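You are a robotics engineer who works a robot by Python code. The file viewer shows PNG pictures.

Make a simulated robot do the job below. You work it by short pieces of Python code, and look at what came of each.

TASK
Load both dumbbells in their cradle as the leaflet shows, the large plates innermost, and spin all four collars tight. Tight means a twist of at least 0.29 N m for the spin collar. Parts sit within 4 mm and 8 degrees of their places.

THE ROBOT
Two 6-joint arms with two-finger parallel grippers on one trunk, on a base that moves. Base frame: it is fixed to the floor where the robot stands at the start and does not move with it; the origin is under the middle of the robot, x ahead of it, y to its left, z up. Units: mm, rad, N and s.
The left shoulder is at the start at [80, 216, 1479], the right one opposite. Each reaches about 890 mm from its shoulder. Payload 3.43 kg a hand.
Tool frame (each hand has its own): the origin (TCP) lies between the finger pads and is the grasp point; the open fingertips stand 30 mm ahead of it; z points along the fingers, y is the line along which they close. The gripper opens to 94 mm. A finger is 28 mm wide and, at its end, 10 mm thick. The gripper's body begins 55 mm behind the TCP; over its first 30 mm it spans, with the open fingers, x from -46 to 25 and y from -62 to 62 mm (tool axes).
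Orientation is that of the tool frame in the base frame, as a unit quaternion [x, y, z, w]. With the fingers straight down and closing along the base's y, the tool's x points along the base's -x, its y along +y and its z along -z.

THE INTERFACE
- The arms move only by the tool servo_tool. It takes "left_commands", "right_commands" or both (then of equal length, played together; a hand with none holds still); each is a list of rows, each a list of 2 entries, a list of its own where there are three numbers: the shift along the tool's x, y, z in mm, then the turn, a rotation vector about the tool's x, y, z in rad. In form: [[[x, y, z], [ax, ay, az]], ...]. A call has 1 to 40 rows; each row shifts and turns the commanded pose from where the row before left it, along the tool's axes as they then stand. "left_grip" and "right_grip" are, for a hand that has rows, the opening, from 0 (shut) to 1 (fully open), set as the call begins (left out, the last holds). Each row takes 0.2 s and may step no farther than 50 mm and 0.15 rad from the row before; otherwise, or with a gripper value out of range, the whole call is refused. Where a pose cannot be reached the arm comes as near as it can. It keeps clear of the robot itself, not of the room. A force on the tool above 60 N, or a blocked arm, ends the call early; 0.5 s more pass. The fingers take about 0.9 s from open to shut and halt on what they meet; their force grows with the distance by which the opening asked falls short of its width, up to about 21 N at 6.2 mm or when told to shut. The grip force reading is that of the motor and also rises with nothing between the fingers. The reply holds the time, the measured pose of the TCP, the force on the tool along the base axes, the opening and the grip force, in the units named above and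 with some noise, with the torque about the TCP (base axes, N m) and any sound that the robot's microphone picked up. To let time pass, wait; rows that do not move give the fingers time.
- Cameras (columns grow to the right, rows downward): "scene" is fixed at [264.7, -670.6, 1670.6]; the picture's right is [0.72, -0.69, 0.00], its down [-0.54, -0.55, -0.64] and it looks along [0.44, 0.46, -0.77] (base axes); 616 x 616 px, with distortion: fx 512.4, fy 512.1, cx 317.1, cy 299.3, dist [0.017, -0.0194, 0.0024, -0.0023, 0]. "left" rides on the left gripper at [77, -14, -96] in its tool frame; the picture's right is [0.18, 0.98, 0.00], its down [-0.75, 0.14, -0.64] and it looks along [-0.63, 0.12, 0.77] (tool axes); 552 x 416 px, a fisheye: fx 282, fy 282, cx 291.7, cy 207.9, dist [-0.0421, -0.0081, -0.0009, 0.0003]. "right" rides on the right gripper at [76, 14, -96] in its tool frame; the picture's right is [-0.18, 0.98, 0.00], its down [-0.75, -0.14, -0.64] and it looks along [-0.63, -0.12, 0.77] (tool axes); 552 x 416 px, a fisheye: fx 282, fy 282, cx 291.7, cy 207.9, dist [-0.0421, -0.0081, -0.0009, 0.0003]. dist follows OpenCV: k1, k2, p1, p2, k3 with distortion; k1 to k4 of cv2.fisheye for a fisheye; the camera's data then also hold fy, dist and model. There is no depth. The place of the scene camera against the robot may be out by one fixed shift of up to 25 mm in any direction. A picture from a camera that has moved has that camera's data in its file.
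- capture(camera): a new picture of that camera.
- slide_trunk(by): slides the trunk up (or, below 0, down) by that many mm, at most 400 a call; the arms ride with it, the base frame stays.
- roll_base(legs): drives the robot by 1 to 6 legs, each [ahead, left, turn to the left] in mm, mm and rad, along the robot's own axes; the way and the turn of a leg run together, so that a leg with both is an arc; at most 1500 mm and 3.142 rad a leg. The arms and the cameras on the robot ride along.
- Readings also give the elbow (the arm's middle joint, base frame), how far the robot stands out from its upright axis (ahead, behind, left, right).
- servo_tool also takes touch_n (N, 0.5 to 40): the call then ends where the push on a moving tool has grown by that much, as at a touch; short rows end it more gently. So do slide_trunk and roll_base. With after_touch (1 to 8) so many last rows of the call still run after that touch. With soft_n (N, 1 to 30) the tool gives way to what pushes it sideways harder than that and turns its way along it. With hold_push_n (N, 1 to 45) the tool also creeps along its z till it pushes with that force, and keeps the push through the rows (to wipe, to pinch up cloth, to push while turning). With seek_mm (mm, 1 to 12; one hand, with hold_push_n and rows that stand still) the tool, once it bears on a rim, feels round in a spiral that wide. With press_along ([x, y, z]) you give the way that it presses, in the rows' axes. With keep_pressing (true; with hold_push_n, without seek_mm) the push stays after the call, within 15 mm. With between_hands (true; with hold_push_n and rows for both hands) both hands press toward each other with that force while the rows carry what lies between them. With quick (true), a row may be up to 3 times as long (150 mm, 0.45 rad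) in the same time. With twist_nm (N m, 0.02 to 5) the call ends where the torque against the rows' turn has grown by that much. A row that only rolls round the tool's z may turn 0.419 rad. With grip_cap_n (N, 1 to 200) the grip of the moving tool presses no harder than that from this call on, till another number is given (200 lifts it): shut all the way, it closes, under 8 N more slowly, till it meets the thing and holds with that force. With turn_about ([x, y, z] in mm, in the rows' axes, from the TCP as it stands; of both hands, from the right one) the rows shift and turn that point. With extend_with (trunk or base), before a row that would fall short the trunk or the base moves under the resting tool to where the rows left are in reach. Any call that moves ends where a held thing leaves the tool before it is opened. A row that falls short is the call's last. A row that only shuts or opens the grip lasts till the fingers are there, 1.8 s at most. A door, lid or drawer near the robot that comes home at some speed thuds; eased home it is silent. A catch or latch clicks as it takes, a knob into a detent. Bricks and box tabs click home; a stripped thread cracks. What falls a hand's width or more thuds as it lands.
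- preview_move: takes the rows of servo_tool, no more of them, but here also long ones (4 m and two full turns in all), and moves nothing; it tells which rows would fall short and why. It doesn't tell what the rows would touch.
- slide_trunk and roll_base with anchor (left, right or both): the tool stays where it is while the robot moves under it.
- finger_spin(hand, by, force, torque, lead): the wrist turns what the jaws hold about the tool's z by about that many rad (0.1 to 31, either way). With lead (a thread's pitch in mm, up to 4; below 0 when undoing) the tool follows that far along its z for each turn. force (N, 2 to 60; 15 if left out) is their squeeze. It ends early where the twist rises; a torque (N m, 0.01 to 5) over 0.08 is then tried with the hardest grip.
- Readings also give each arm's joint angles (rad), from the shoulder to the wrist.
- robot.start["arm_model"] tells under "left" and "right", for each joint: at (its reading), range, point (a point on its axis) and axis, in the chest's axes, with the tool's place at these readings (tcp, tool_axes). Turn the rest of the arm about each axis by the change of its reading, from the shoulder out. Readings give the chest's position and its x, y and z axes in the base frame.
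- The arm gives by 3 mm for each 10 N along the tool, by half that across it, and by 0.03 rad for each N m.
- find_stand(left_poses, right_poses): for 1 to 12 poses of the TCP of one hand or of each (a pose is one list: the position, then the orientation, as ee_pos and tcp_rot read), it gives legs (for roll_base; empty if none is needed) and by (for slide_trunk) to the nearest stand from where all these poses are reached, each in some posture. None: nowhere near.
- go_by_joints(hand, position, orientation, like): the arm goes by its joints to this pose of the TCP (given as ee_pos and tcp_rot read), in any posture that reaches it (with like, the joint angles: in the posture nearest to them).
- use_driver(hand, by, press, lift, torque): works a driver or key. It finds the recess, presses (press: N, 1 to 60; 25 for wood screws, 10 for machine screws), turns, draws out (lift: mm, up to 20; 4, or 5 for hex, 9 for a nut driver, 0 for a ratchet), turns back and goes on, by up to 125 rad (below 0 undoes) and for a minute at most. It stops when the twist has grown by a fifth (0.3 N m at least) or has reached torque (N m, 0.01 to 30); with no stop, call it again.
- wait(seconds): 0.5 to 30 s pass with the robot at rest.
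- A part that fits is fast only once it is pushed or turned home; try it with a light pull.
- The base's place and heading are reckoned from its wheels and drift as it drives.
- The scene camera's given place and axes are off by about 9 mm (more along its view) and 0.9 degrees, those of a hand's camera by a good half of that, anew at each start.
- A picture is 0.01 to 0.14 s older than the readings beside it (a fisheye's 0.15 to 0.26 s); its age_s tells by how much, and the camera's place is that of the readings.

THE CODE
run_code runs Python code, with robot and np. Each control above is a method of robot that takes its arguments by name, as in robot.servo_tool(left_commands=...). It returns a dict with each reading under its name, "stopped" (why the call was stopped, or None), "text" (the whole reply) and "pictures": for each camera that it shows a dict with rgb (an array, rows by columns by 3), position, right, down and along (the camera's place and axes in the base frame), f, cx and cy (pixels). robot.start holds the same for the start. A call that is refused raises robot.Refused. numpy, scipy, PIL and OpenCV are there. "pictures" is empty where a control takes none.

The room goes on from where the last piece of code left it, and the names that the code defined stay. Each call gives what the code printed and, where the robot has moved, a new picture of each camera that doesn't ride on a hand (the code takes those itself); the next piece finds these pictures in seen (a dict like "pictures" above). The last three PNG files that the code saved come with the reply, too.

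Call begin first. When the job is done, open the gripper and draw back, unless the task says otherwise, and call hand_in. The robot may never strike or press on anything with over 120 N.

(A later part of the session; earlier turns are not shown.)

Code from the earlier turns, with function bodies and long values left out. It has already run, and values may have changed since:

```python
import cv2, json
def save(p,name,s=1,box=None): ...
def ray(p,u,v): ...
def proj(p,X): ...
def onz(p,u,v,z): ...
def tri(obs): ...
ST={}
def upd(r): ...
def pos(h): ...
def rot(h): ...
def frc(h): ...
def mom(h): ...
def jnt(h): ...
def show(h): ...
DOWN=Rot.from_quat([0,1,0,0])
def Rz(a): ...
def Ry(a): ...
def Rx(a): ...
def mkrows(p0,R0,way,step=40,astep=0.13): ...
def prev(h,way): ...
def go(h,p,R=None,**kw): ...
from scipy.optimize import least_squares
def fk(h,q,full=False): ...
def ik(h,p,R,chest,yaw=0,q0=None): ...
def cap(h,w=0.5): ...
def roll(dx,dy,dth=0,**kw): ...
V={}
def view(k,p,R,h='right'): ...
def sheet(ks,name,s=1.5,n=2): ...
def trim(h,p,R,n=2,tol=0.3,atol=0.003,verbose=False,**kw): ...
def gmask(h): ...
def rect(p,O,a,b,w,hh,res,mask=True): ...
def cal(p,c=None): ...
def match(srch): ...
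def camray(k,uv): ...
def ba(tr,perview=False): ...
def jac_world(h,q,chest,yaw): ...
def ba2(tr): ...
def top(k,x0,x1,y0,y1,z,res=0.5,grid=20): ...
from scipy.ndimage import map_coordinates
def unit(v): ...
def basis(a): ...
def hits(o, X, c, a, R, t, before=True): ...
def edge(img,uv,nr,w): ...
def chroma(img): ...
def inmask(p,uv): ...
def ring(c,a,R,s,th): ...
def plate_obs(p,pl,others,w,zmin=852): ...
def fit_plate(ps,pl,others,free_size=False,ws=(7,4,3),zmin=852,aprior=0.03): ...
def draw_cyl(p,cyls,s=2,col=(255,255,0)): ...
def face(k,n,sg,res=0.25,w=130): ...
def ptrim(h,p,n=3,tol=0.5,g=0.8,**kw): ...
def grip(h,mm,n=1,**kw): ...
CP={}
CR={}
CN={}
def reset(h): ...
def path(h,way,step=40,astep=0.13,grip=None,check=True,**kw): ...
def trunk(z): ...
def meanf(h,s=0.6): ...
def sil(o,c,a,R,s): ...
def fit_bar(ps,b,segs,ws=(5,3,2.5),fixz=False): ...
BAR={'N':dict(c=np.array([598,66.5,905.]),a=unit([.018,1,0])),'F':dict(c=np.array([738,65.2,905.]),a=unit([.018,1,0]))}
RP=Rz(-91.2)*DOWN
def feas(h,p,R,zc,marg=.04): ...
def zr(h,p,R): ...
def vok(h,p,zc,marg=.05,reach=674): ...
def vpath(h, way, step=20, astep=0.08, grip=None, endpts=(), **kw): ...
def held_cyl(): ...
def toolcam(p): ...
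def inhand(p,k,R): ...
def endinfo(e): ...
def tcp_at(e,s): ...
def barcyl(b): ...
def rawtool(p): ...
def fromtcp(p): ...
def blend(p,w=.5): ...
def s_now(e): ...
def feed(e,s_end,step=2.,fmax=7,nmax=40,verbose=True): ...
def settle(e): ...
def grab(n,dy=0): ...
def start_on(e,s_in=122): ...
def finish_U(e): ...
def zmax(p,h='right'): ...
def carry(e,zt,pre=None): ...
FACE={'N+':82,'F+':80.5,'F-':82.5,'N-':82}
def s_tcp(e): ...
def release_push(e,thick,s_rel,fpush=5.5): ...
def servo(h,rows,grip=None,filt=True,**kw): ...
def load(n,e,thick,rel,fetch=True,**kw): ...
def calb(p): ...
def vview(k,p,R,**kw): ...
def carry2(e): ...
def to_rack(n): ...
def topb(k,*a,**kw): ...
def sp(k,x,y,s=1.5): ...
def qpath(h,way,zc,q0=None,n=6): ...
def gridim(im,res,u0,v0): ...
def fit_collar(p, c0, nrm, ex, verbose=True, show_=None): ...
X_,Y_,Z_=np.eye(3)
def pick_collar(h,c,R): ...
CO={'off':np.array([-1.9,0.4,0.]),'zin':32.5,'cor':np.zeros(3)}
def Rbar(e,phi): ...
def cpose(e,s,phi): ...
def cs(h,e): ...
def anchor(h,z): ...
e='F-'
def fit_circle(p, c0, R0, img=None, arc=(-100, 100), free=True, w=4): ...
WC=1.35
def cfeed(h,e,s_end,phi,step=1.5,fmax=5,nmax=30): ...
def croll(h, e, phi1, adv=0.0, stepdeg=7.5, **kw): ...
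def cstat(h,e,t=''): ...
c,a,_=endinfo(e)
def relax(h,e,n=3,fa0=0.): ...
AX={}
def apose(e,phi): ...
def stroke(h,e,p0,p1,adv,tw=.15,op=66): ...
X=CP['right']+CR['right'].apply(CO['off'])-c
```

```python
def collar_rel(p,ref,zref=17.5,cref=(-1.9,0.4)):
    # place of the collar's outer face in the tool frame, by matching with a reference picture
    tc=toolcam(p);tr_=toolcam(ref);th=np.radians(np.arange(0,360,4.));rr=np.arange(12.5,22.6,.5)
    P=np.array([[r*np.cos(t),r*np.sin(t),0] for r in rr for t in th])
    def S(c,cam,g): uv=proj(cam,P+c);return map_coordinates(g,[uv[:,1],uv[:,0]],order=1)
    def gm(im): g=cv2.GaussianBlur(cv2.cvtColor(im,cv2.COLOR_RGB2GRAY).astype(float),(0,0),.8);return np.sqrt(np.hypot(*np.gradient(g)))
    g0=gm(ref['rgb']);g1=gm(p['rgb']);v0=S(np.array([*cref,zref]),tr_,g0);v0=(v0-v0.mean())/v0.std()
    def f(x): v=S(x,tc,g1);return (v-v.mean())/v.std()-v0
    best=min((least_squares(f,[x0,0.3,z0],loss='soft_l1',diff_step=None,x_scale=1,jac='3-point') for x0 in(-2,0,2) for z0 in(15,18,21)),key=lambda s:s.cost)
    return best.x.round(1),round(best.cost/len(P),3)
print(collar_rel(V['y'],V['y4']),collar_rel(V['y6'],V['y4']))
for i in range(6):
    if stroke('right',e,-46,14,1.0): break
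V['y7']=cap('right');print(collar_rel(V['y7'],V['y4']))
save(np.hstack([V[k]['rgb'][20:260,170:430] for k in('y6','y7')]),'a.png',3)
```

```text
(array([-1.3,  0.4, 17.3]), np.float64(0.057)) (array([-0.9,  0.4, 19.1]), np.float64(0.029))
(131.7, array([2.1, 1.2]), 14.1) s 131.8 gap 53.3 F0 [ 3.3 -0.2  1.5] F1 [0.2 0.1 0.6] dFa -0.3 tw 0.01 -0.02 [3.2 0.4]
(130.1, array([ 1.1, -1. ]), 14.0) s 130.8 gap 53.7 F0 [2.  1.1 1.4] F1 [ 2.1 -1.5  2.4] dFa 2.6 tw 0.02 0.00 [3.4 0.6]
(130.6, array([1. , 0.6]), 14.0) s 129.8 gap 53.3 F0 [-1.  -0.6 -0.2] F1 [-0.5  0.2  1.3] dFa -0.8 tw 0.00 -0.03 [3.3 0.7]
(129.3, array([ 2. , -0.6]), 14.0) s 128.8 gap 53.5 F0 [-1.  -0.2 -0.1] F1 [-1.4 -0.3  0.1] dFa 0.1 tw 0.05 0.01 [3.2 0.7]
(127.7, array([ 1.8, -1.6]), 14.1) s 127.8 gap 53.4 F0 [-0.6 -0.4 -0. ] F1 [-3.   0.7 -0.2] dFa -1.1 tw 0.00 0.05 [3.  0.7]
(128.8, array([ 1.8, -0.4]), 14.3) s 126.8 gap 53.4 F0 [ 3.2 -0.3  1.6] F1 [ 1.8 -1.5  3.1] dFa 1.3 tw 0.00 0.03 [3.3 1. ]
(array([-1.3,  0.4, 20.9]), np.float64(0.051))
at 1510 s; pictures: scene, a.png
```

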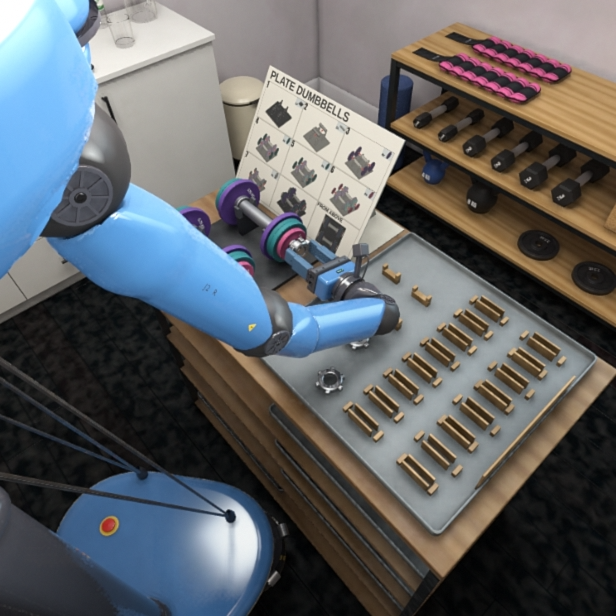

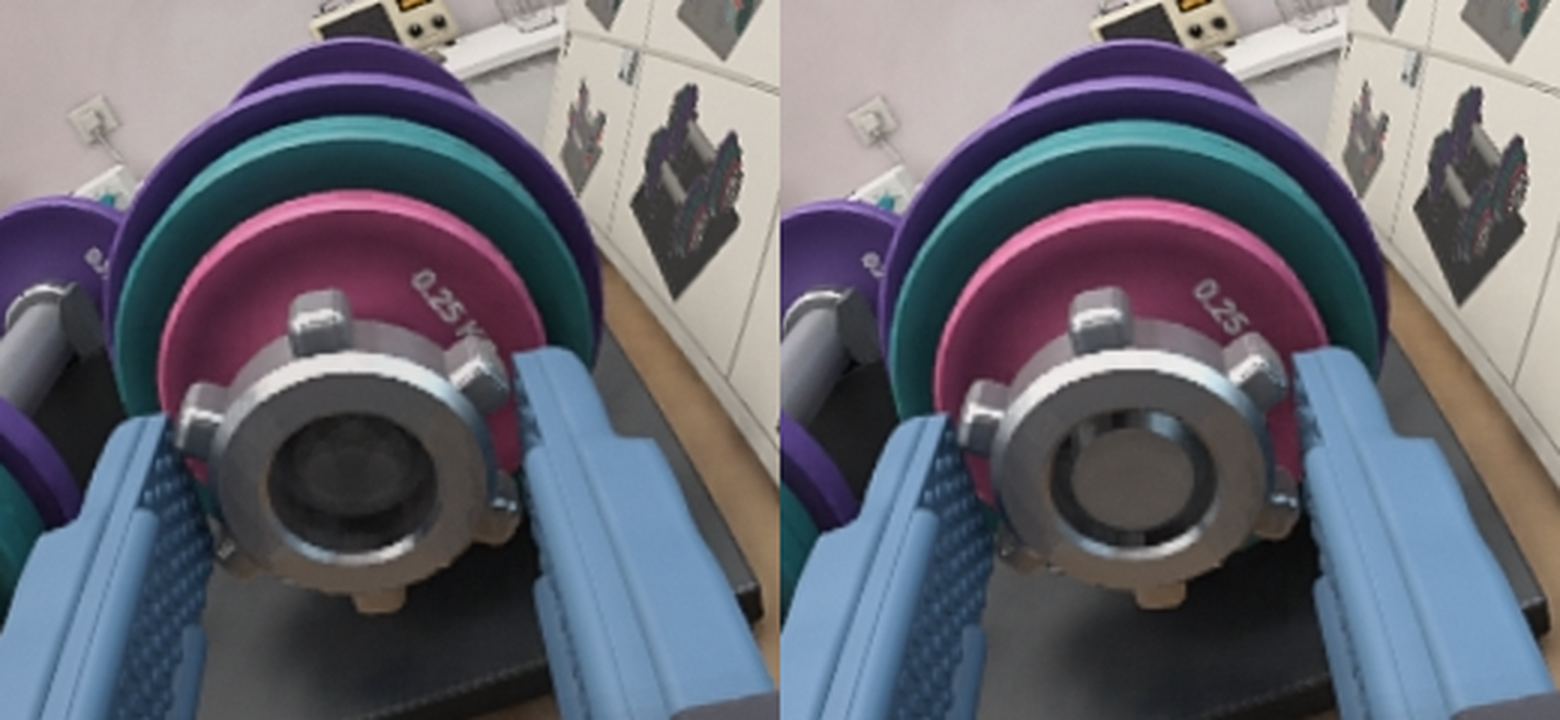

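```python
AX['s']-=1.2
for i in range(14):
    if stroke('right',e,-46,14,1.06): break
    if i%3==2: V['y8']=cap('right',0);print(collar_rel(V['y8'],V['y4']))
V['y8']=cap('right');print(i,collar_rel(V['y8'],V['y4']));cstat('right',e)
save(np.hstack([V[k]['rgb'][20:260,170:430] for k in('y7','y8')]),'a.png',3)
```

```text
(125.3, array([ 2.9, -0.2]), 14.0) s 124.5 gap 53.5 F0 [-0.6  0.1  1.6] F1 [-0.7 -0.1  0.4] dFa 0.2 tw -0.01 0.02 [3.2 1.1]
(125.1, array([ 1.1, -0.8]), 14.2) s 123.5 gap 53.4 F0 [-0.1 -0.4  1.6] F1 [-2.5  0.5 -0. ] dFa -0.8 tw 0.02 0.08 [3.  1.2]
(124.1, array([1.4, 0.3]), 14.3) s 122.4 gap 53.1 F0 [0.  0.4 1.3] F1 [-2.4  1.1 -0.1] dFa -0.7 tw -0.01 0.07 [2.9 1.2]
(array([-1.4,  0.4, 19. ]), np.float64(0.106))
(122.9, array([2.3, 0.4]), 14.3) s 121.4 gap 53.4 F0 [-0.6 -0.1  1.5] F1 [-1.  -0.1  0.6] dFa -0.0 tw 0.01 0.02 [2.8 1.4]
(122.8, array([ 3.2, -0.6]), 14.0) s 120.3 gap 53.2 F0 [-0.4 -0.4  1.8] F1 [-0.4 -0.2  1.6] dFa -0.2 tw -0.01 -0.02 [2.7 1.6]
(121.8, array([ 1.1, -1.8]), 14.2) s 119.2 gap 53.5 F0 [-0.1  0.4  0.9] F1 [-2.2  1.  -0.2] dFa -0.6 tw -0.00 0.06 [2.6 1.6]
(array([-0.6,  0.5, 19.4]), np.float64(0.172))
(121.0, array([ 2.7, -0.4]), 14.3) s 118.2 gap 53.2 F0 [ 1.6 -1.9  1.3] F1 [-0.7 -2.   4.6] dFa 0.1 tw -0.04 0.02 [2.7 2. ]
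(119.9, array([2.2, 0.3]), 14.1) s 117.1 gap 53.4 F0 [0.9 1.2 4.2] F1 [-0.1 -0.6  1.5] dFa 1.8 tw -0.03 0.01 [2.7 2.3]
(118.7, array([ 1.8, -0.5]), 14.1) s 116.1 gap 53.4 F0 [0.1 0.2 1.4] F1 [ 0.2 -0.1  1.8] dFa 0.3 tw -0.01 0.02 [2.7 2.5]
(array([-1.1,  0.5, 20.2]), np.float64(0.243))
(118.0, array([ 1.9, -0.2]), 13.8) s 115.0 gap 53.4 F0 [1.7 1.7 1.7] F1 [0.1 0.1 1.4] dFa 1.6 tw -0.01 0.03 [2.8 2.7]
(118.0, array([ 1.3, -0.7]), 14.4) s 113.9 gap 53.2 F0 [3.  0.3 1.4] F1 [-0.2 -0.2  1.3] dFa 0.6 tw 0.00 -0.02 [3.  2.9]
STOP stopped in row 7 (right hand): the torque grew by the amount asked; the commanded pose is now the measured one
(116.3, array([1.4, 0. ]), -10.1) s 112.9 gap 53.4 F0 [-0.3 -0.3  1.3] F1 [-2.2 -0.8  2.4] dFa 0.5 tw 0.02 -0.17 [2.8 3.1]
11 (array([-0.9,  0.6, 19.4]), np.float64(0.304))
 (116.3, array([1.6, 0. ]), -10.3) Fa 0.3 [-2.5  1.2] twist -0.126 gap 53.4
at 1598 s; pictures: scene, a.png
```

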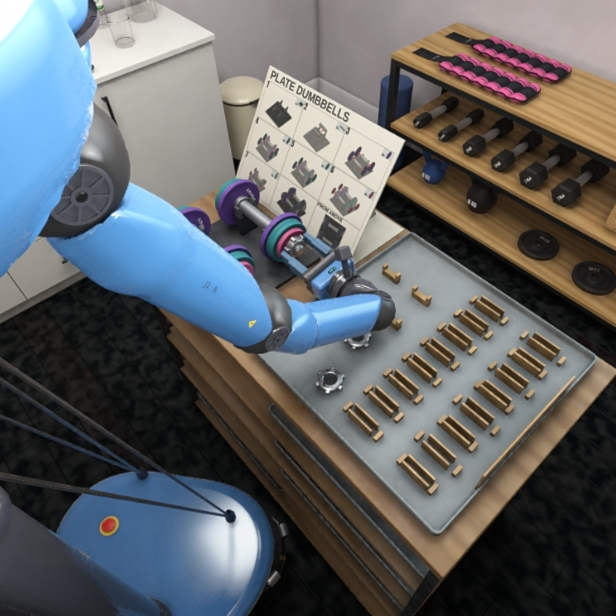

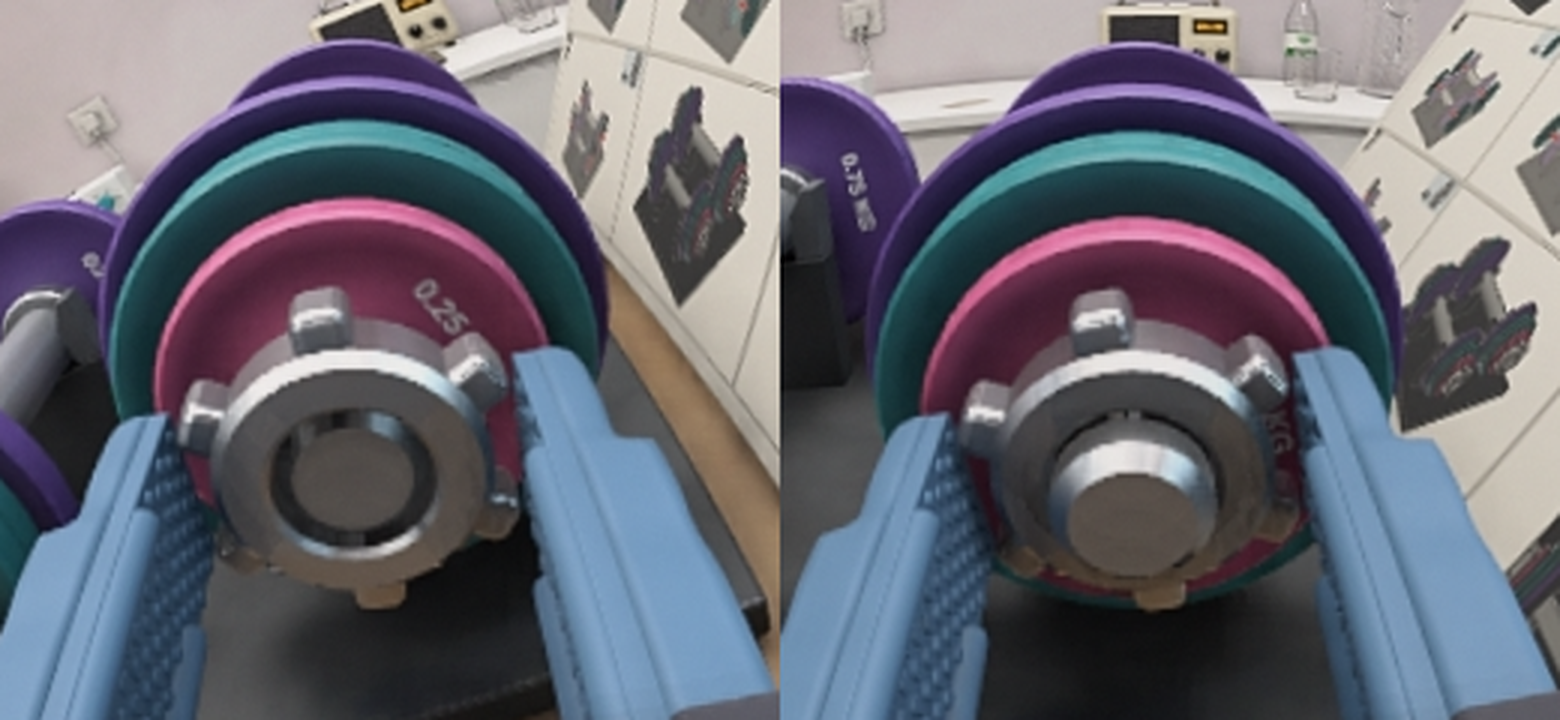

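```python
grip('right',66);show('right')
def hold_pose(bar,tilt,back=10,yaw=-90):
    b=BAR[bar];Rb=Rz(-np.degrees(np.arctan2(b['a'][0],b['a'][1])));R=Rb*Ry(-tilt)*Rz(yaw)*DOWN
    return b['c']+np.array([0.5,0,.5])-R.apply([0,0,back]),R
reset('left');show('left');print(ST['chest position'])
p,R=hold_pose('F',35);p2,_=hold_pose('F',35,110);p1,_=hold_pose('F',35,55)
way=[([500,300,1020],Rz(-10)*Ry(-30)*DOWN),([600,130,1040],Ry(-40)*Rz(-70)*DOWN),(p2,R),(p1,R)]
prev('left',way+[(p,R)])
path('left',way,step=25,astep=.1,grip=52/94);show('left');print(ST['left_elbow'])
V['hl']=cap('left');save(draw_cyl(calb(V['hl']),barcyl(BAR['F']),2),'a.png')
```

```text
t=1599.1 right p [737.  -84.1 901.1] z [0.015 1.    0.   ] y [ 0.983 -0.015  0.182] F [ 0.5 -0.5 -0.5] M [ 0.03 -0.01  0.  ] gap 66.4 gf 0.1 stop None
t=1599.1 left p [382.6 452.3 983. ] z [ 0.218  0.128 -0.967] y [-0.501  0.866  0.002] F [ 1.  -0.5 -0.1] M [-0.01  0.   -0.03] gap 93.8 gf 0.1 stop None
[136.8, -152.1, 1429.9]
every row is in reach
t=1605.0 left p [708.7  63.6 950.2] z [ 0.574 -0.013 -0.819] y [ 0.818 -0.021  0.574] F [ 1.4 -0.5 -0.5] M [0.02 0.01 0.01] gap 51.8 gf 0.0 stop None
[272.8, 65.0, 1127.4]
at 1605 s; pictures: scene, a.png
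```

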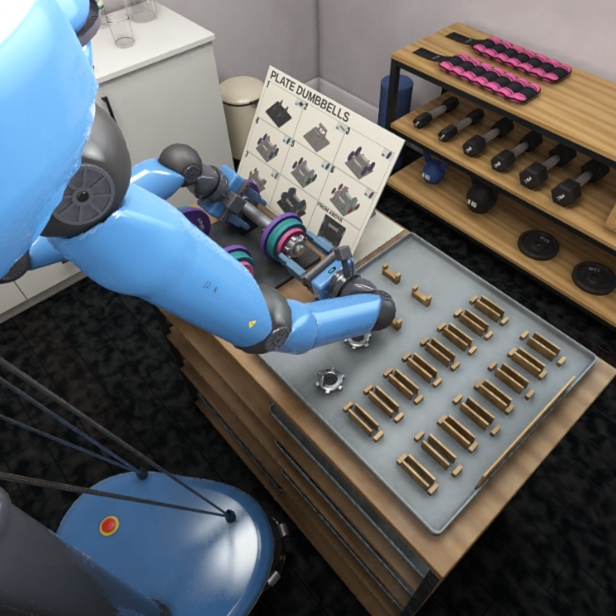

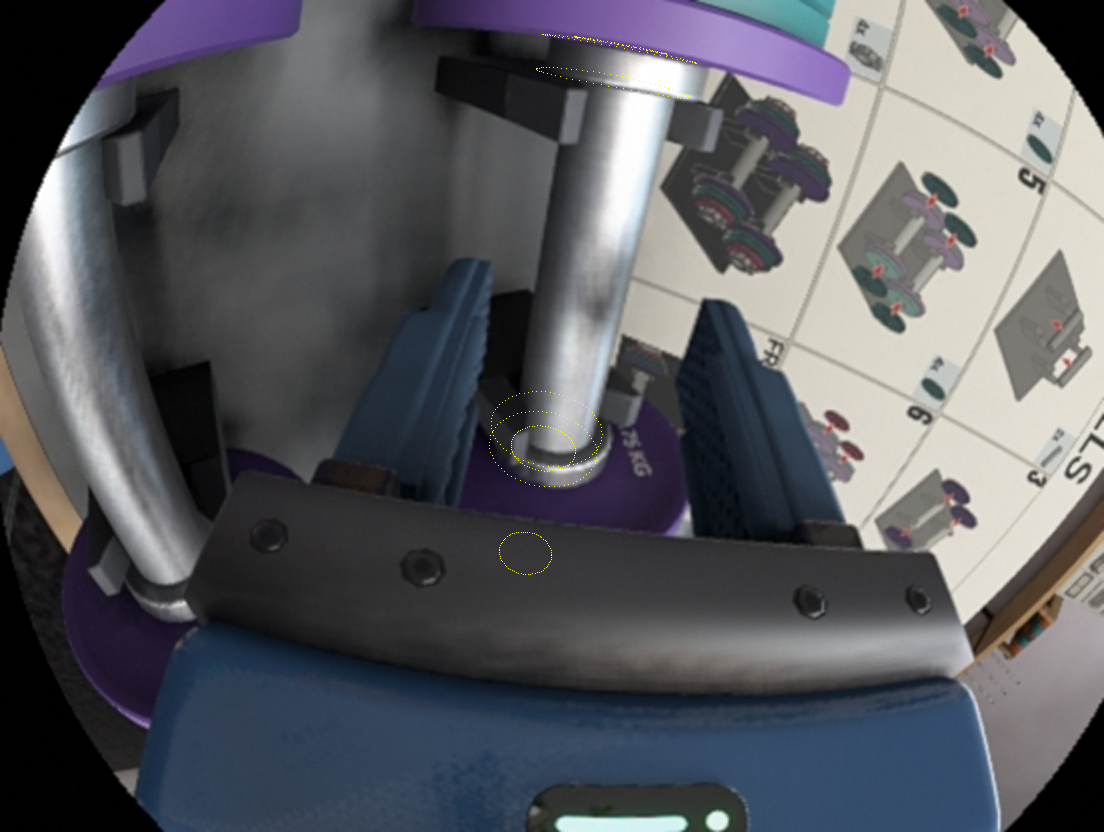

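```python
def hold_handle(h,p,R):
    r=go(h,p,R,step=5,touch_n=5);assert not r['stopped']
    grip(h,0);show(h)
    for i in range(4):
        f=meanf(h,.6);print(f)
        fy=f@R.apply(Y_)
        if abs(fy)<2: break
        go(h,CP[h]+R.apply(Y_)*np.clip(fy*.2,-1.5,1.5),R,check=False,filt=False)
def twist(h,e,n=4):
    c,a,_=endinfo(e);ms=[]
    for i in range(n): upd(robot.wait(seconds=.5));ms.append([mom(h)@a,mom('left' if h=='right' else 'right')@a])
    return np.mean(ms,0)
def tighten(h,e,ph0,phmax,target=.48,st=1.5):
    c,a,_=endinfo(e);ph=ph0
    while ph<phmax:
        t=twist(h,e,3);print('phi %.1f meas %.1f twist %.3f other %.3f'%(ph,cs(h,e)[2],*t),frc(h))
        if t[0]>=target: return True,ph
        ph+=st;croll(h,e,ph)
    return False,ph
hold_handle('left',p+R.apply(Y_)*2.2,R)
AX['s']=113.8;AX['lat']=np.array([2.6,0,1.8])
go('right',*apose(e,-10.3),check=False,filt=False);grip('right',0);cstat('right',e)
V['t0']=cap('right',0);V['t0l']=cap('left',0)
print(tighten('right',e,-10.3,14))
V['t1']=cap('right',0);V['t1l']=cap('left',0)
save(np.hstack([V[k]['rgb'][20:260,170:430] for k in('t0','t1')]),'a.png',3)
save(np.hstack([V[k]['rgb'][100:290,170:430] for k in('t0l','t1l')]),'b.png',3)
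```

```text
t=1609.1 left p [733.7  65.6 910.1] z [ 0.572 -0.014 -0.82 ] y [ 0.82  -0.015  0.572] F [-2.7 -0.5  0.1] M [-0.05 -0.04  0.07] gap 27.8 gf 20.9 stop None
[-4.34 -0.48  0.16]
[-1.51 -0.03 -0.18]
 (113.9, array([2.7, 0.8]), -10.5) Fa 0.8 [-3.9 -0.2] twist -0.105 gap 53.8
phi -10.3 meas -10.5 twist -0.117 other 0.039 [-3.6  0.  -0.2]
phi -8.8 meas -9.2 twist -0.087 other 0.028 [-3.8 -1.8  0.8]
phi -7.3 meas -8.2 twist 0.262 other -0.165 [-3.6 -0.3  0.5]
phi -5.8 meas -6.9 twist 0.370 other -0.184 [-5.2 -0.3 -0.3]
phi -4.3 meas -5.4 twist 0.445 other -0.234 [-5.4 -1.2 -0.5]
phi -2.8 meas -4.3 twist 0.494 other -0.267 [-3.3 -1.2  0.2]
(True, -2.8000000000000007)
at 1625 s; pictures: scene, a.png, b.png
```

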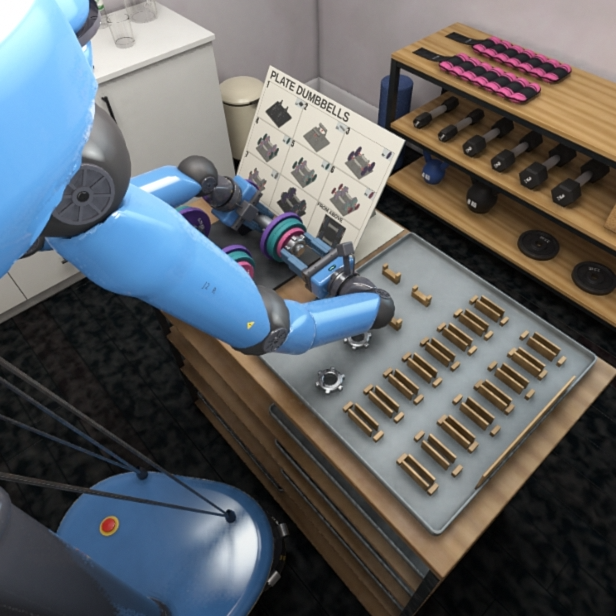

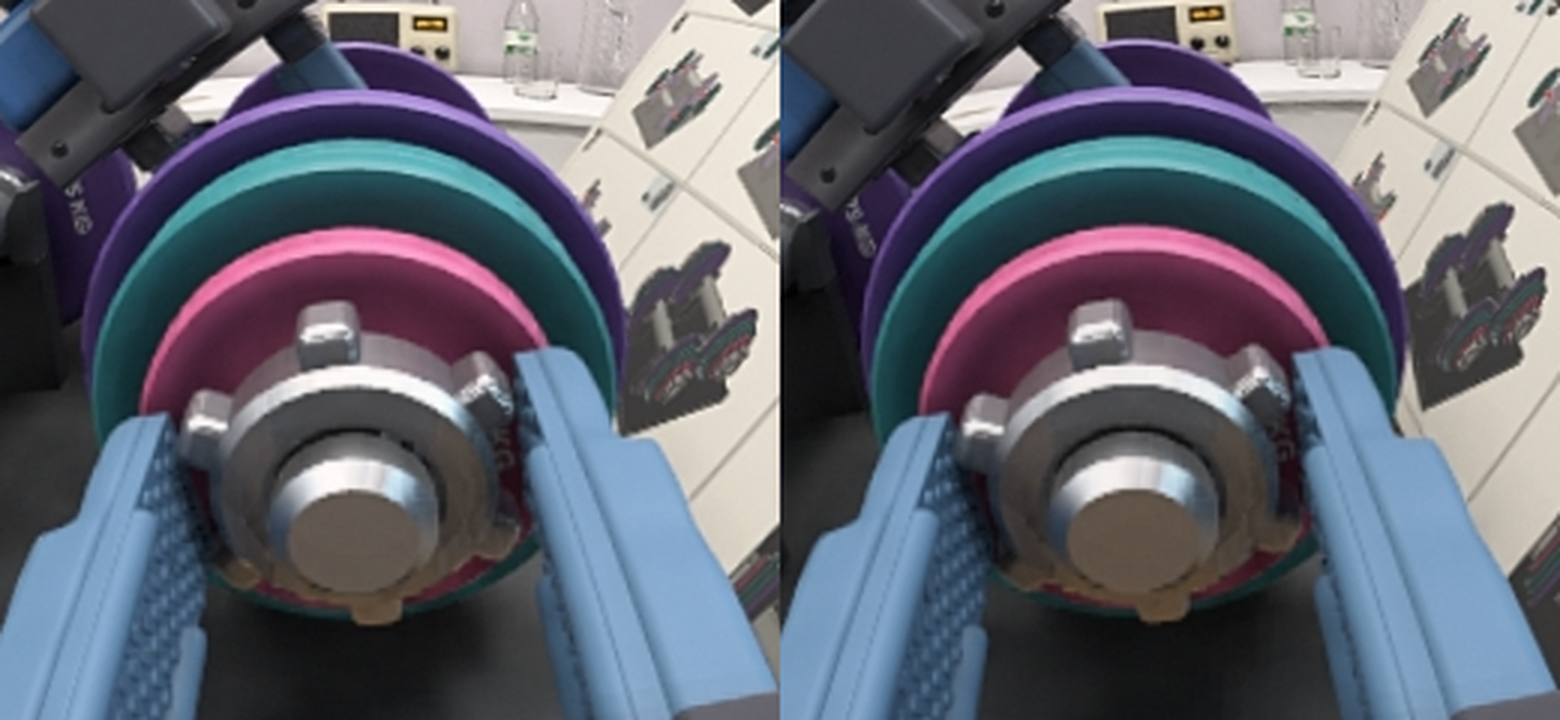

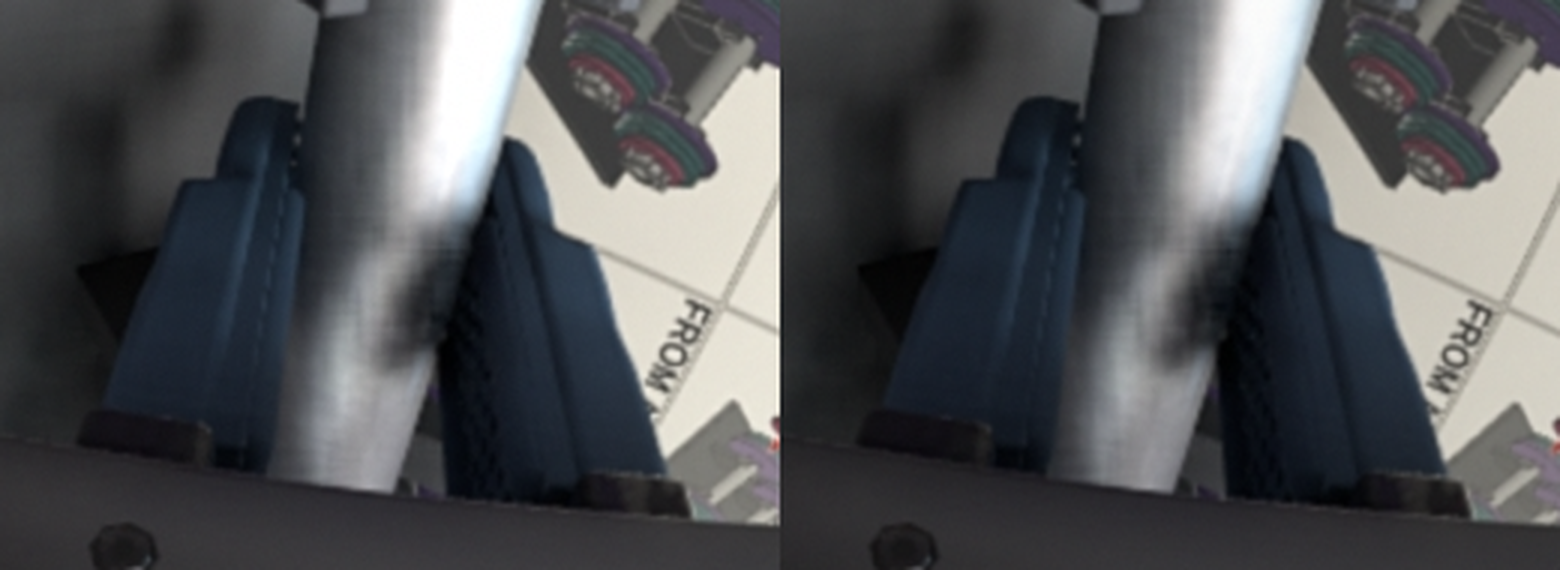

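```python
def leave(h,e,out=38):
    c,a,_=endinfo(e);grip(h,68);reset(h)
    r=go(h,CP[h]+a*out,None,step=6,touch_n=4);assert not r['stopped']
    go(h,CP[h]+[0,0,30],Rbar(e,0),step=15);V['left'+e]=cap(h);go(h,CP[h]+[0,0,60],Rbar(e,0),step=20)
def let_go(h,bar,tilt,yaw=-90):
    grip(h,52);reset(h);R=CR[h]
    r=go(h,CP[h]-R.apply([0,0,45]),R,step=8,touch_n=5);assert not r['stopped']
    go(h,CP[h]-R.apply([0,0,65]),R,step=20)
leave('right',e);let_go('left','F',35)
save(V['left'+e],'a.png',2)
path('left',[([600,130,1040],Ry(-40)*Rz(-70)*DOWN),([520,250,1020],Rz(-30)*Ry(-30)*DOWN)],step=30,astep=.12)
path('right',[([790,-190,985],Rx(45)*RP),([820,-250,975],RP)],step=25,astep=.1)
vpath('right',[([699.5,-278,950],RP),([699.5,-278,905],Rz(-90)*DOWN)],step=25,astep=.12,grip=66/94,endpts=[[699.5,-278,855],[699.5,-278,975]]);show('right');print(ST['chest position'])
V['c6']=cap('right');c2,an=fit_collar(calb(V['c6']),[699.5,-278,839.5],Z_,X_,show_='b.png')
```

```text
t=1644.2 right p [ 700.7 -277.6  905. ] z [ 0.003 -0.    -1.   ] y [ 1.    -0.006  0.003] F [-0.5  1.4 -0.7] M [ 0.06  0.02 -0.01] gap 66.6 gf 0.1 stop None
[135.4, -152.3, 1494.4]
collar [ 700.2   -276.741  839.5  ] R 13.33 lobes 29.0 res 0.17
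at 1645 s; pictures: scene, a.png, b.png
```

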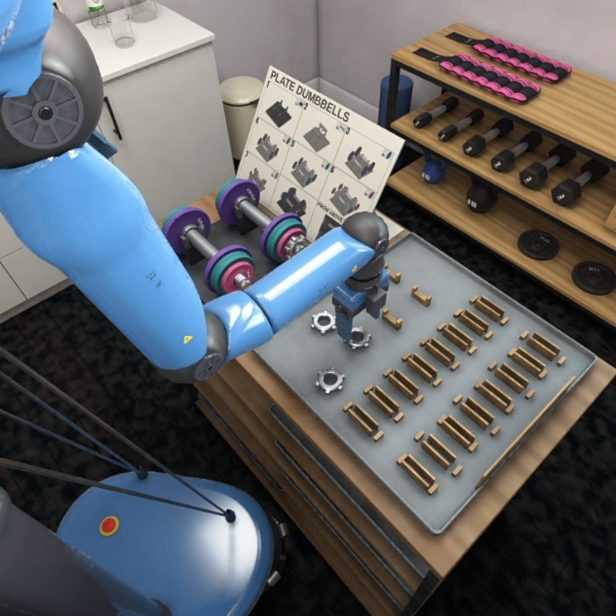

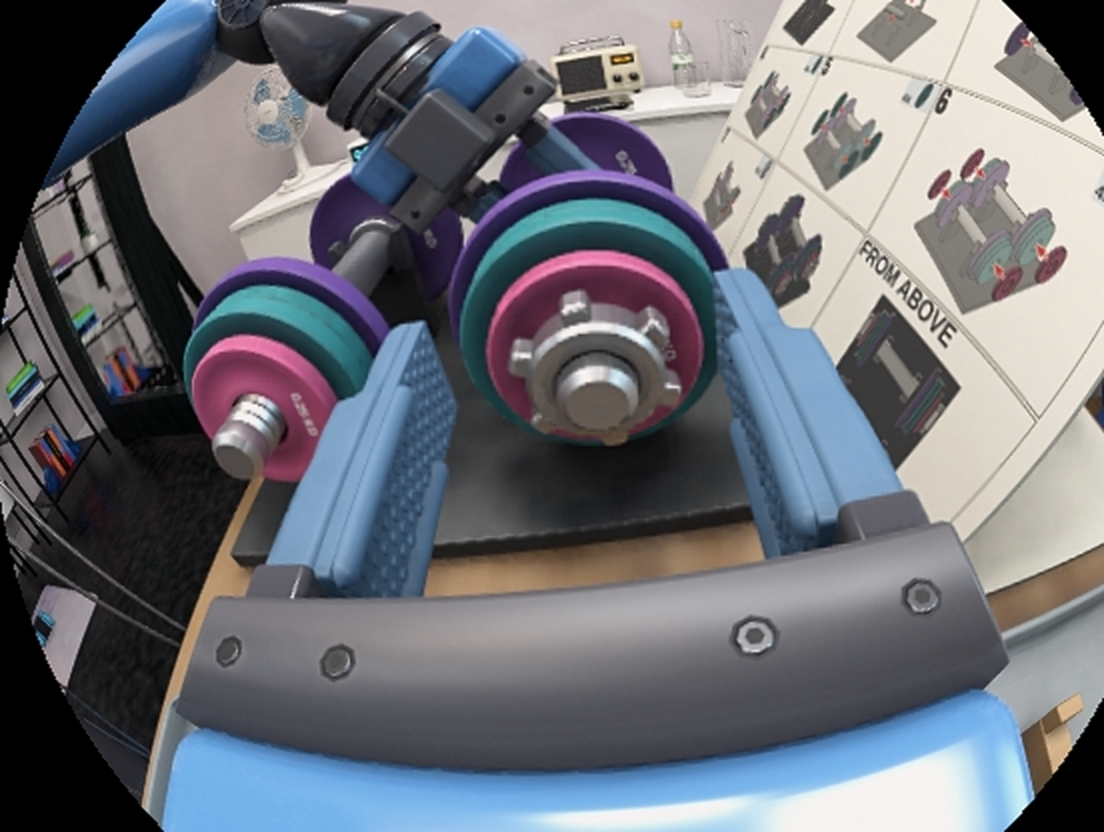

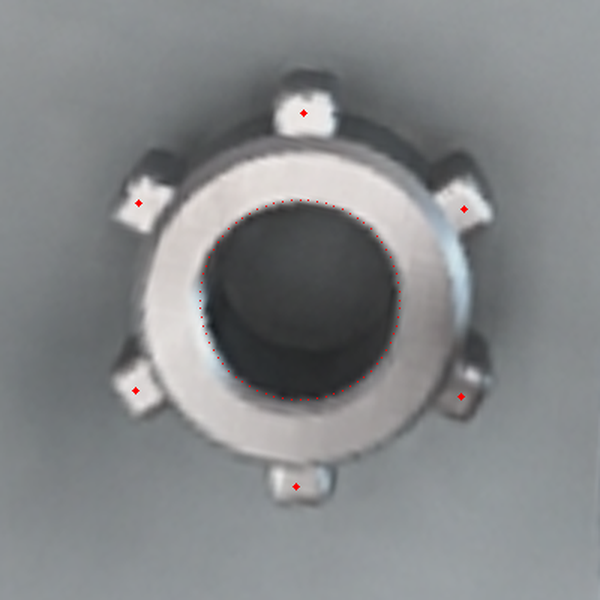

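```python
REF=V['cin']
pick_collar('right',c2+[0,-.8,0],RP)
x,cost=collar_rel(V['cin'],REF);print(x,cost)
cc,an=fit_collar(toolcam(V['cin']),[0,0,17.5],-Z_,X_)
CO={'off':np.array([(x[0]+cc[0])/2,0.4,0.]),'zin':32.5,'cor':np.array([1.,0,0])}
e='N-';c,a,_=endinfo(e);p,R=cpose(e,152,0)
go('right',[700,-270,975],RP,step=20)
way=[([690,-190,990],Rx(45)*RP),([640,-130,1000],R),([p[0],p[1]-5,990],R)]
prev('right',way+[(p,R),cpose(e,112,0)])
path('right',way,step=20,astep=.08);show('right');print(ST['right_elbow'])
go('right',p+[0,0,35],R,step=10,touch_n=4);go('right',p,R,step=5,touch_n=4);show('right');s=cs('right',e);print(s)
V['y']=cap('right');save(V['y'],'a.png',2);print(collar_rel(V['y'],V['y4']))
print(fit_circle(toolcam(V['y']),[-2,0,32.5+s[0]-FACE[e]],36.5),CO)
```

```text
tool-frame STOPPED stopped in row 12 (right hand): the force on the tool changed by as much as was asked; the commanded pose now lies on the row's line, as far along as the tool got
floor at TCP z 856.1 [-0.23  0.31  0.78]
[-0.17 -0.2   0.07] [ 701.  -278.4  856.8]
t=1654.1 right p [ 701.4 -276.6  858.1] z [-0.    -0.003 -1.   ] y [ 1.    -0.016  0.   ] F [ 0.3 -0.4  0.4] M [ 0.   -0.07  0.  ] gap 53.5 gf 21.0 stop None
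[-0.45 -0.13  0.63]
[-0.03 -0.1  -1.44] 53.5
[-1.8  0.5 17.6] 0.302
collar [-1.649  0.745 17.5  ] R 14.45 lobes -7.3 res 0.12
every row is in reach
t=1663.4 right p [ 596.5 -123.3  989.4] z [0.02  1.    0.006] y [ 1.    -0.02  -0.002] F [-0.1  0.2 -0.9] M [-0.05  0.01 -0.01] gap 53.5 gf 21.1 stop None
[310.0, -269.2, 1130.4]
t=1667.6 right p [ 595.9 -119.3  904.4] z [0.022 1.    0.008] y [ 1.    -0.022 -0.002] F [ 0.1 -0.2 -1.1] M [-0.06 -0.03  0.01] gap 53.5 gf 21.0 stop None
(153.3, array([1.6, 0.9]), 0.1)
(array([-1.4,  0.4, 17.8]), np.float64(0.071))
(array([-1.118,  0.255, 73.385]), np.float64(37.21658299032909), np.float64(0.1929108744920615)) {'off': array([-1.724,  0.4  ,  0.   ]), 'zin': 32.5, 'cor': array([1., 0., 0.])}
at 1668 s; pictures: scene, a.png
```

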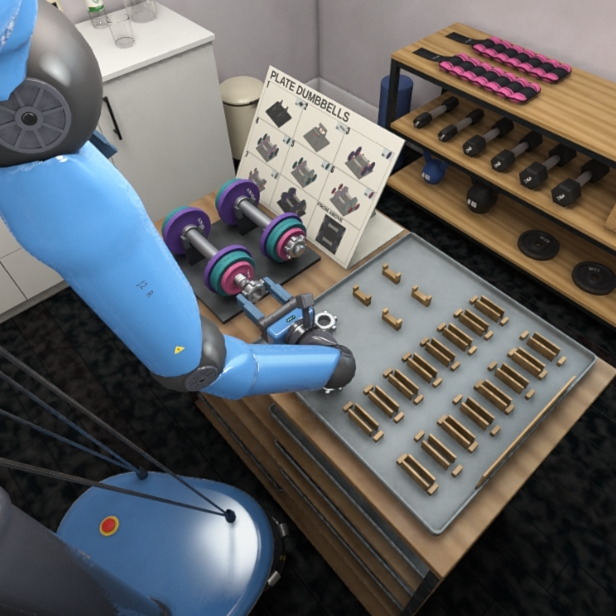

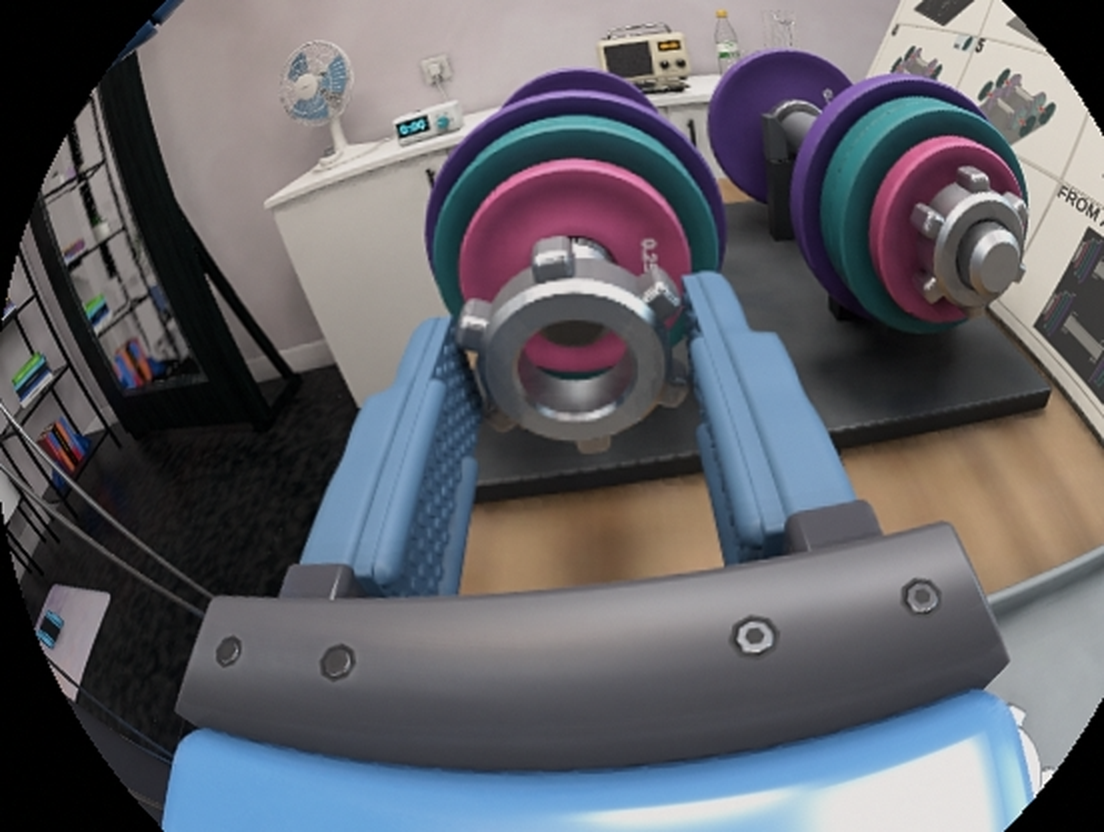

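```python
ref_fit=fit_circle(toolcam(V['y2']),[-1,0,32.5+138.6-113.9],36.5)[0];print('ref',ref_fit)
def calign(h,e,s,phi,n=2,ref=None):
    ref=(ref_fit[:2]-[-1.9,.4]) if ref is None else ref
    for i in range(n):
        go(h,*cpose(e,s+(i%2)*1.5,phi),check=False);p=cap(h);sn=cs(h,e)[0]
        cf=fit_circle(toolcam(p),[-1,0,CO['zin']+sn-FACE[e]],36.5)[0];d=cf[:2]-CO['off'][:2]-ref
        print('align',cs(h,e),d)
        CO['cor']=CO['cor']+Rbar(e,phi).apply([d[0],d[1],0])*(.6 if i==0 else .4)
    print('cor',CO['cor'])
CN['right']=2
calign('right',e,145,0,2)
go('right',*cpose(e,145,-30),check=False)
go('right',*cpose(e,143,-30),check=False)
print(cfeed('right',e,130,-30,fmax=4.5),CO['cor'])
V['y2b']=cap('right');save(V['y2b'],'a.png',3,(170,20,430,260))
```

```text
ref [ 0.514  0.92  57.2  ]
align (146.0, array([ 1.3, -0.8]), 0.1) [-1.81  -0.696]
align (145.7, array([-0.2, -0.5]), -0.3) [-0.42   0.458]
cor [ 0.766  0.006 -1.254]
(143.4, array([1.1, 0.6]), -30.1) Fa -0.1 [ 0.1 -0.3] [-0.01  0.05 -0.01]
(141.3, array([ 0.8, -0.8]), -30.1) Fa 0.2 [-0.  -0.4] [-0.04  0.02  0.02]
(138.8, array([ 0.5, -2.3]), -30.1) Fa 0.1 [0. 0.] [-0.06 -0.01  0.02]
(137.8, array([ 0.7, -1.7]), -30.1) Fa -0.0 [ 0.1 -0.5] [-0.03  0.02  0.  ]
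(137.4, array([ 0.4, -2.1]), -29.9) Fa -0.1 [-0.3 -1.5] [-0.09  0.    0.  ]
(137.4, array([ 0.4, -2.1]), -29.9) Fa 1.5 [ 0.5 -1.8] [-0.06  0.01 -0.07]
(137.4, array([ 0.4, -2.2]), -30.1) Fa 5.0 [0.4 1.9] [-0.16 -0.01 -0.01]
False [ 0.766  0.006 -2.25 ]
at 1680 s; pictures: scene, a.png
```

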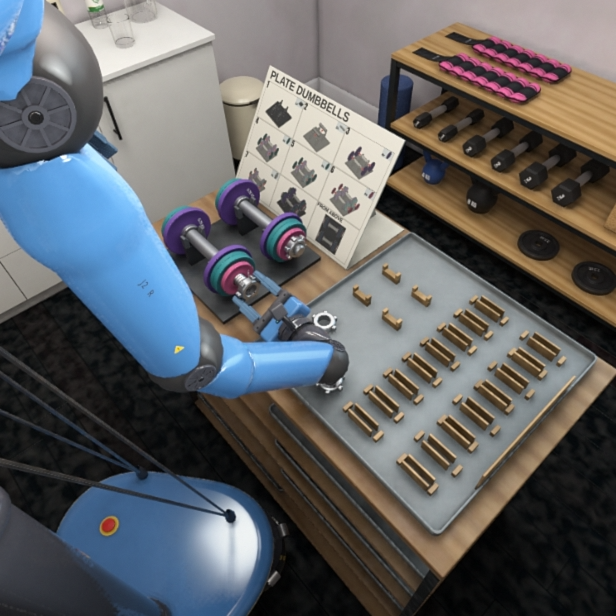

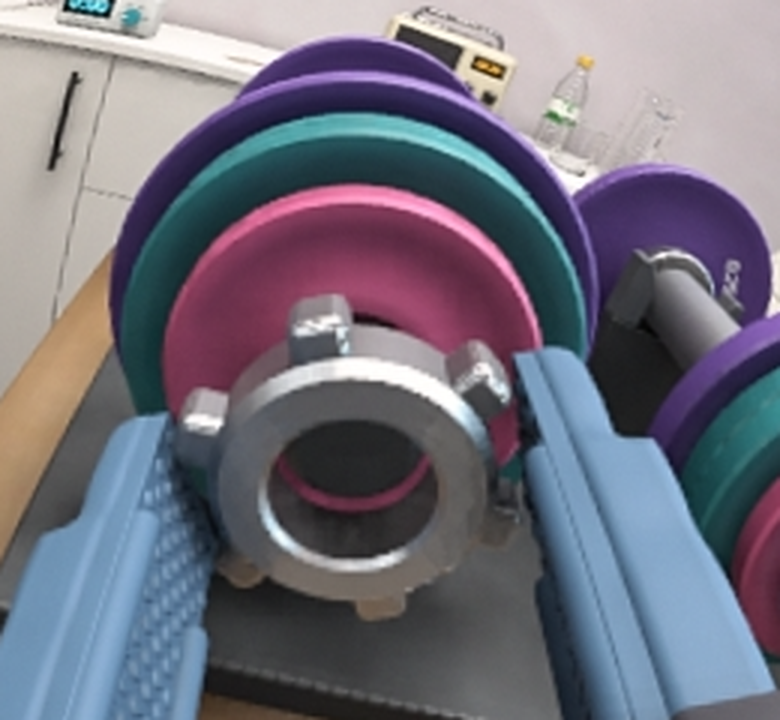

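```python
def start_thread(h,e,p0,p1):
    c,a,_=endinfo(e)
    for ph in np.linspace(p0,p1,4)[1:]:
        croll(h,e,ph,adv=.2);f,t=cstat(h,e)
        if abs(t)>.2 or np.linalg.norm(f)>14: return False
    relax(h,e);s0=cs(h,e)[0]
    for i in range(4):
        go(h,CP[h]+a*.8,None,check=False,filt=False);f,_=cstat(h,e,'pull')
        if f@a<-3.5:break
    ok=f@a<-3.5
    relax(h,e,3);return ok
print(start_thread('right',e,-30,30))
X=CP['right']+CR['right'].apply(CO['off'])-c;print(X@a-32.5,X-(X@a)*a,cs('right',e))
```

```text
(137.1, array([-0. , -2.5]), -10.1) Fa 5.5 [-1.7  0.8] twist 0.052 gap 53.5
 (135.6, array([-0.9, -1.3]), 10.3) Fa 5.6 [-1.9 -0.9] twist 0.033 gap 53.5
 (135.2, array([-1.3, -1.2]), 30.0) Fa 5.8 [-3.3  0.3] twist 0.042 gap 53.5
pull (135.1, array([-1.3, -1.2]), 30.0) Fa -1.6 [ 1.3 -4.7] twist 0.055 gap 53.5
pull (135.2, array([-1.3, -1.2]), 30.0) Fa -2.7 [ 0.4 -4.2] twist 0.029 gap 53.5
pull (135.2, array([-1.4, -1.2]), 30.0) Fa -3.1 [ 0.2 -4. ] twist 0.030 gap 53.5
pull (135.2, array([-1.4, -1.2]), 29.9) Fa -6.1 [ 0.2 -3.7] twist 0.015 gap 53.5
True
136.16067842190049 [ 0.09  -0.002 -1.51 ] (135.2, array([-1.6, -1.2]), 30.0)
at 1697 s; pictures: scene
```

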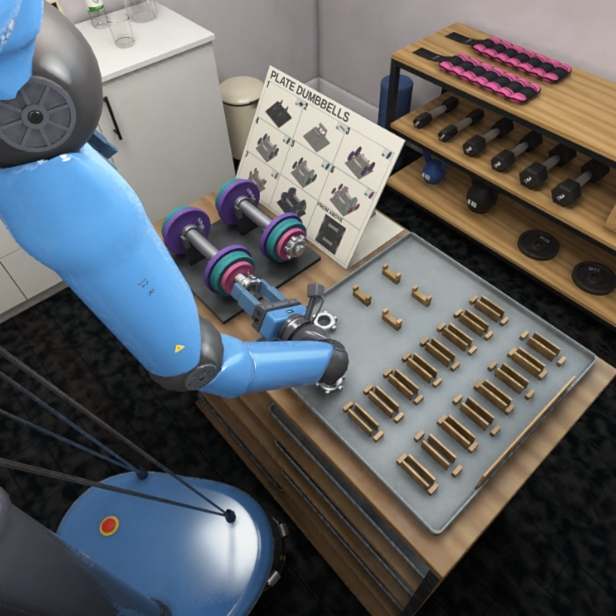

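```python
AX['s']=136.3;AX['lat']=np.array([-.3,0,-1.]);CO['off']=np.zeros(3)
def spin(h,e,p0,p1,nmax,ref,s_min=None):
    for i in range(nmax):
        if stroke(h,e,p0,p1,1.06): return True
        if i%4==3:
            V['y8']=cap(h,0);x,cst=collar_rel(V['y8'],ref);print('   in hand',x,cst)
    return False
print(spin('right',e,-30,30,25,V['y4']))
V['y8']=cap('right');cstat('right',e);save(V['y8'],'a.png',3,(170,20,430,260))
```

```text
(135.4, array([-1.1, -1.9]), 30.0) s 135.2 gap 53.4 F0 [3.4 0.1 1.2] F1 [-0.3 -0.4  1.8] dFa 0.6 tw -0.02 0.05 [-0.1 -0.8]
(134.3, array([-0.5, -1.4]), 30.4) s 134.2 gap 53.4 F0 [2.2 1.4 2. ] F1 [-1.4  3.2  0.2] dFa -1.6 tw 0.01 0.06 [-0.1 -0.7]
(133.9, array([-1.3, -0.5]), 30.2) s 133.1 gap 53.4 F0 [ 1.6 -1.4  1.4] F1 [-1.3 -2.2  1.6] dFa 1.0 tw -0.02 0.02 [-0.  -0.5]
(132.3, array([-0.8, -2. ]), 30.4) s 132.1 gap 53.5 F0 [1.8 1.7 2.3] F1 [-1.2  1.5  2.7] dFa 0.2 tw -0.00 0.07 [-0.  -0.2]
   in hand [ 0.2  0.4 17.9] 0.063
(130.4, array([-1.3, -0.9]), 30.3) s 131.0 gap 53.3 F0 [1.9 1.4 0.5] F1 [0.  3.  1.8] dFa -1.5 tw 0.05 0.08 [ 0.1 -0.1]
(129.9, array([-1.9, -1.7]), 30.2) s 129.9 gap 53.5 F0 [ 2.8 -0.2  1. ] F1 [ 0.3 -0.3  2.4] dFa 0.1 tw 0.00 0.02 [0.3 0.1]
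(129.7, array([-1.9, -1. ]), 30.1) s 128.9 gap 53.5 F0 [-0.1 -0.2  1.7] F1 [-2.4  1.7  2. ] dFa -1.9 tw -0.01 0.01 [0.1 0.4]
(129.6, array([-1.5, -0.9]), 30.4) s 127.8 gap 53.3 F0 [ 0.  -0.6  2.2] F1 [-0.8  0.9  0.5] dFa -1.5 tw -0.00 -0.01 [0.1 0.5]
   in hand [-0.2  0.4 19.4] 0.076
(129.5, array([-2.1, -2.5]), 30.2) s 126.8 gap 53.5 F0 [2.8 0.  1.7] F1 [-3.2 -0.6  1.4] dFa 0.8 tw -0.02 0.06 [0.1 0.7]
(127.3, array([-0.3, -0.1]), 30.2) s 125.7 gap 53.5 F0 [3.  0.2 1.2] F1 [-3.  -0.5  1.4] dFa 0.9 tw 0.01 0.04 [0.1 0.9]
(127.6, array([-1. , -1.8]), 30.1) s 124.6 gap 53.4 F0 [1.4 1.  1.8] F1 [-1.9 -0.2 -0.1] dFa 1.3 tw 0.02 -0.01 [0. 1.]
(125.8, array([-2.2, -1.9]), 30.2) s 123.6 gap 53.7 F0 [ 2.8 -0.2  1. ] F1 [-3.4 -0.3 -0.2] dFa 0.3 tw -0.01 0.02 [0. 1.]
   in hand [ 0.6  0.4 20.4] 0.078
(125.4, array([-1.4, -1.5]), 30.3) s 122.5 gap 53.4 F0 [-0.7  0.  -0.2] F1 [-2.7  1.8 -0.2] dFa -1.7 tw 0.02 0.07 [-0.2  1. ]
(124.1, array([-1.6, -1.4]), 30.3) s 121.5 gap 53.5 F0 [1.9 0.3 4.5] F1 [1.7 1.8 0.8] dFa -1.5 tw -0.03 0.04 [0.  1.3]
(124.3, array([-1. , -1.5]), 30.0) s 120.4 gap 53.2 F0 [2.7 0.2 5.2] F1 [-1.5 -1.2  3.6] dFa 1.4 tw -0.06 0.02 [0.1 1.8]
(122.2, array([-0.9, -1.1]), 30.2) s 119.3 gap 53.3 F0 [2.8 0.2 1.4] F1 [ 1.1  1.8 -0.3] dFa -1.5 tw -0.06 0.00 [0.3 1.9]
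   in hand [-0.1  0.4 21. ] 0.169
(122.0, array([-1.8, -1. ]), 30.2) s 118.3 gap 53.4 F0 [2.  1.7 1.5] F1 [-2.3  1.6  1. ] dFa 0.2 tw -0.02 0.03 [0.3 2. ]
(121.6, array([-0.9, -1.3]), 30.2) s 117.2 gap 53.8 F0 [3.  0.5 2. ] F1 [-1.2 -0.2  1.4] dFa 0.8 tw 0.01 0.03 [0.4 2.2]
  off by [-2.387 -4.269 -3.725]
(120.5, array([-1.7, -1.5]), 30.3) s 116.2 gap 53.5 F0 [1.6 1.9 1.7] F1 [-0.6  0.4  0.3] dFa 1.6 tw -0.03 -0.00 [0.5 2.3]
(116.2, array([1., 1.]), 30.0) s 115.1 gap 53.3 F0 [-2.4 -0.7 -0.6] F1 [-0.8 -0.6 -2.4] dFa -0.2 tw 0.03 0.02 [0.3 2.2]
   in hand [-3.   0.5 17.6] 0.262
(114.5, array([2. , 1.8]), 30.2) s 114.0 gap 53.5 F0 [-2.6  1.2  0.2] F1 [ 1.   1.3 -1.4] dFa -0.2 tw 0.03 -0.00 [0.2 2.1]
(113.4, array([1.2, 1.9]), 30.1) s 113.0 gap 53.6 F0 [-1.9  1.3 -0.3] F1 [-0.3  3.  -0.4] dFa -1.7 tw -0.01 0.09 [0.  2.1]
(112.9, array([2.1, 1.1]), 29.9) s 111.9 gap 53.5 F0 [-2.3  0.9  0.3] F1 [ 1.8  1.3 -0.4] dFa -0.5 tw -0.04 0.02 [-0.  2.]
STOP stopped in row 3 (right hand): the torque grew by the amount asked; the commanded pose is now the measured one
(112.4, array([1.7, 2.3]), -21.6) s 110.9 gap 53.3 F0 [-3.5 -0.4  0.2] F1 [-3.4  0.4  1. ] dFa -0.8 tw -0.01 -0.16 [-0.4  2.1]
True
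 (112.4, array([1.7, 2.3]), -21.7) Fa -0.1 [-2.9  1.1] twist -0.150 gap 53.3
at 1871 s; pictures: scene, a.png
```

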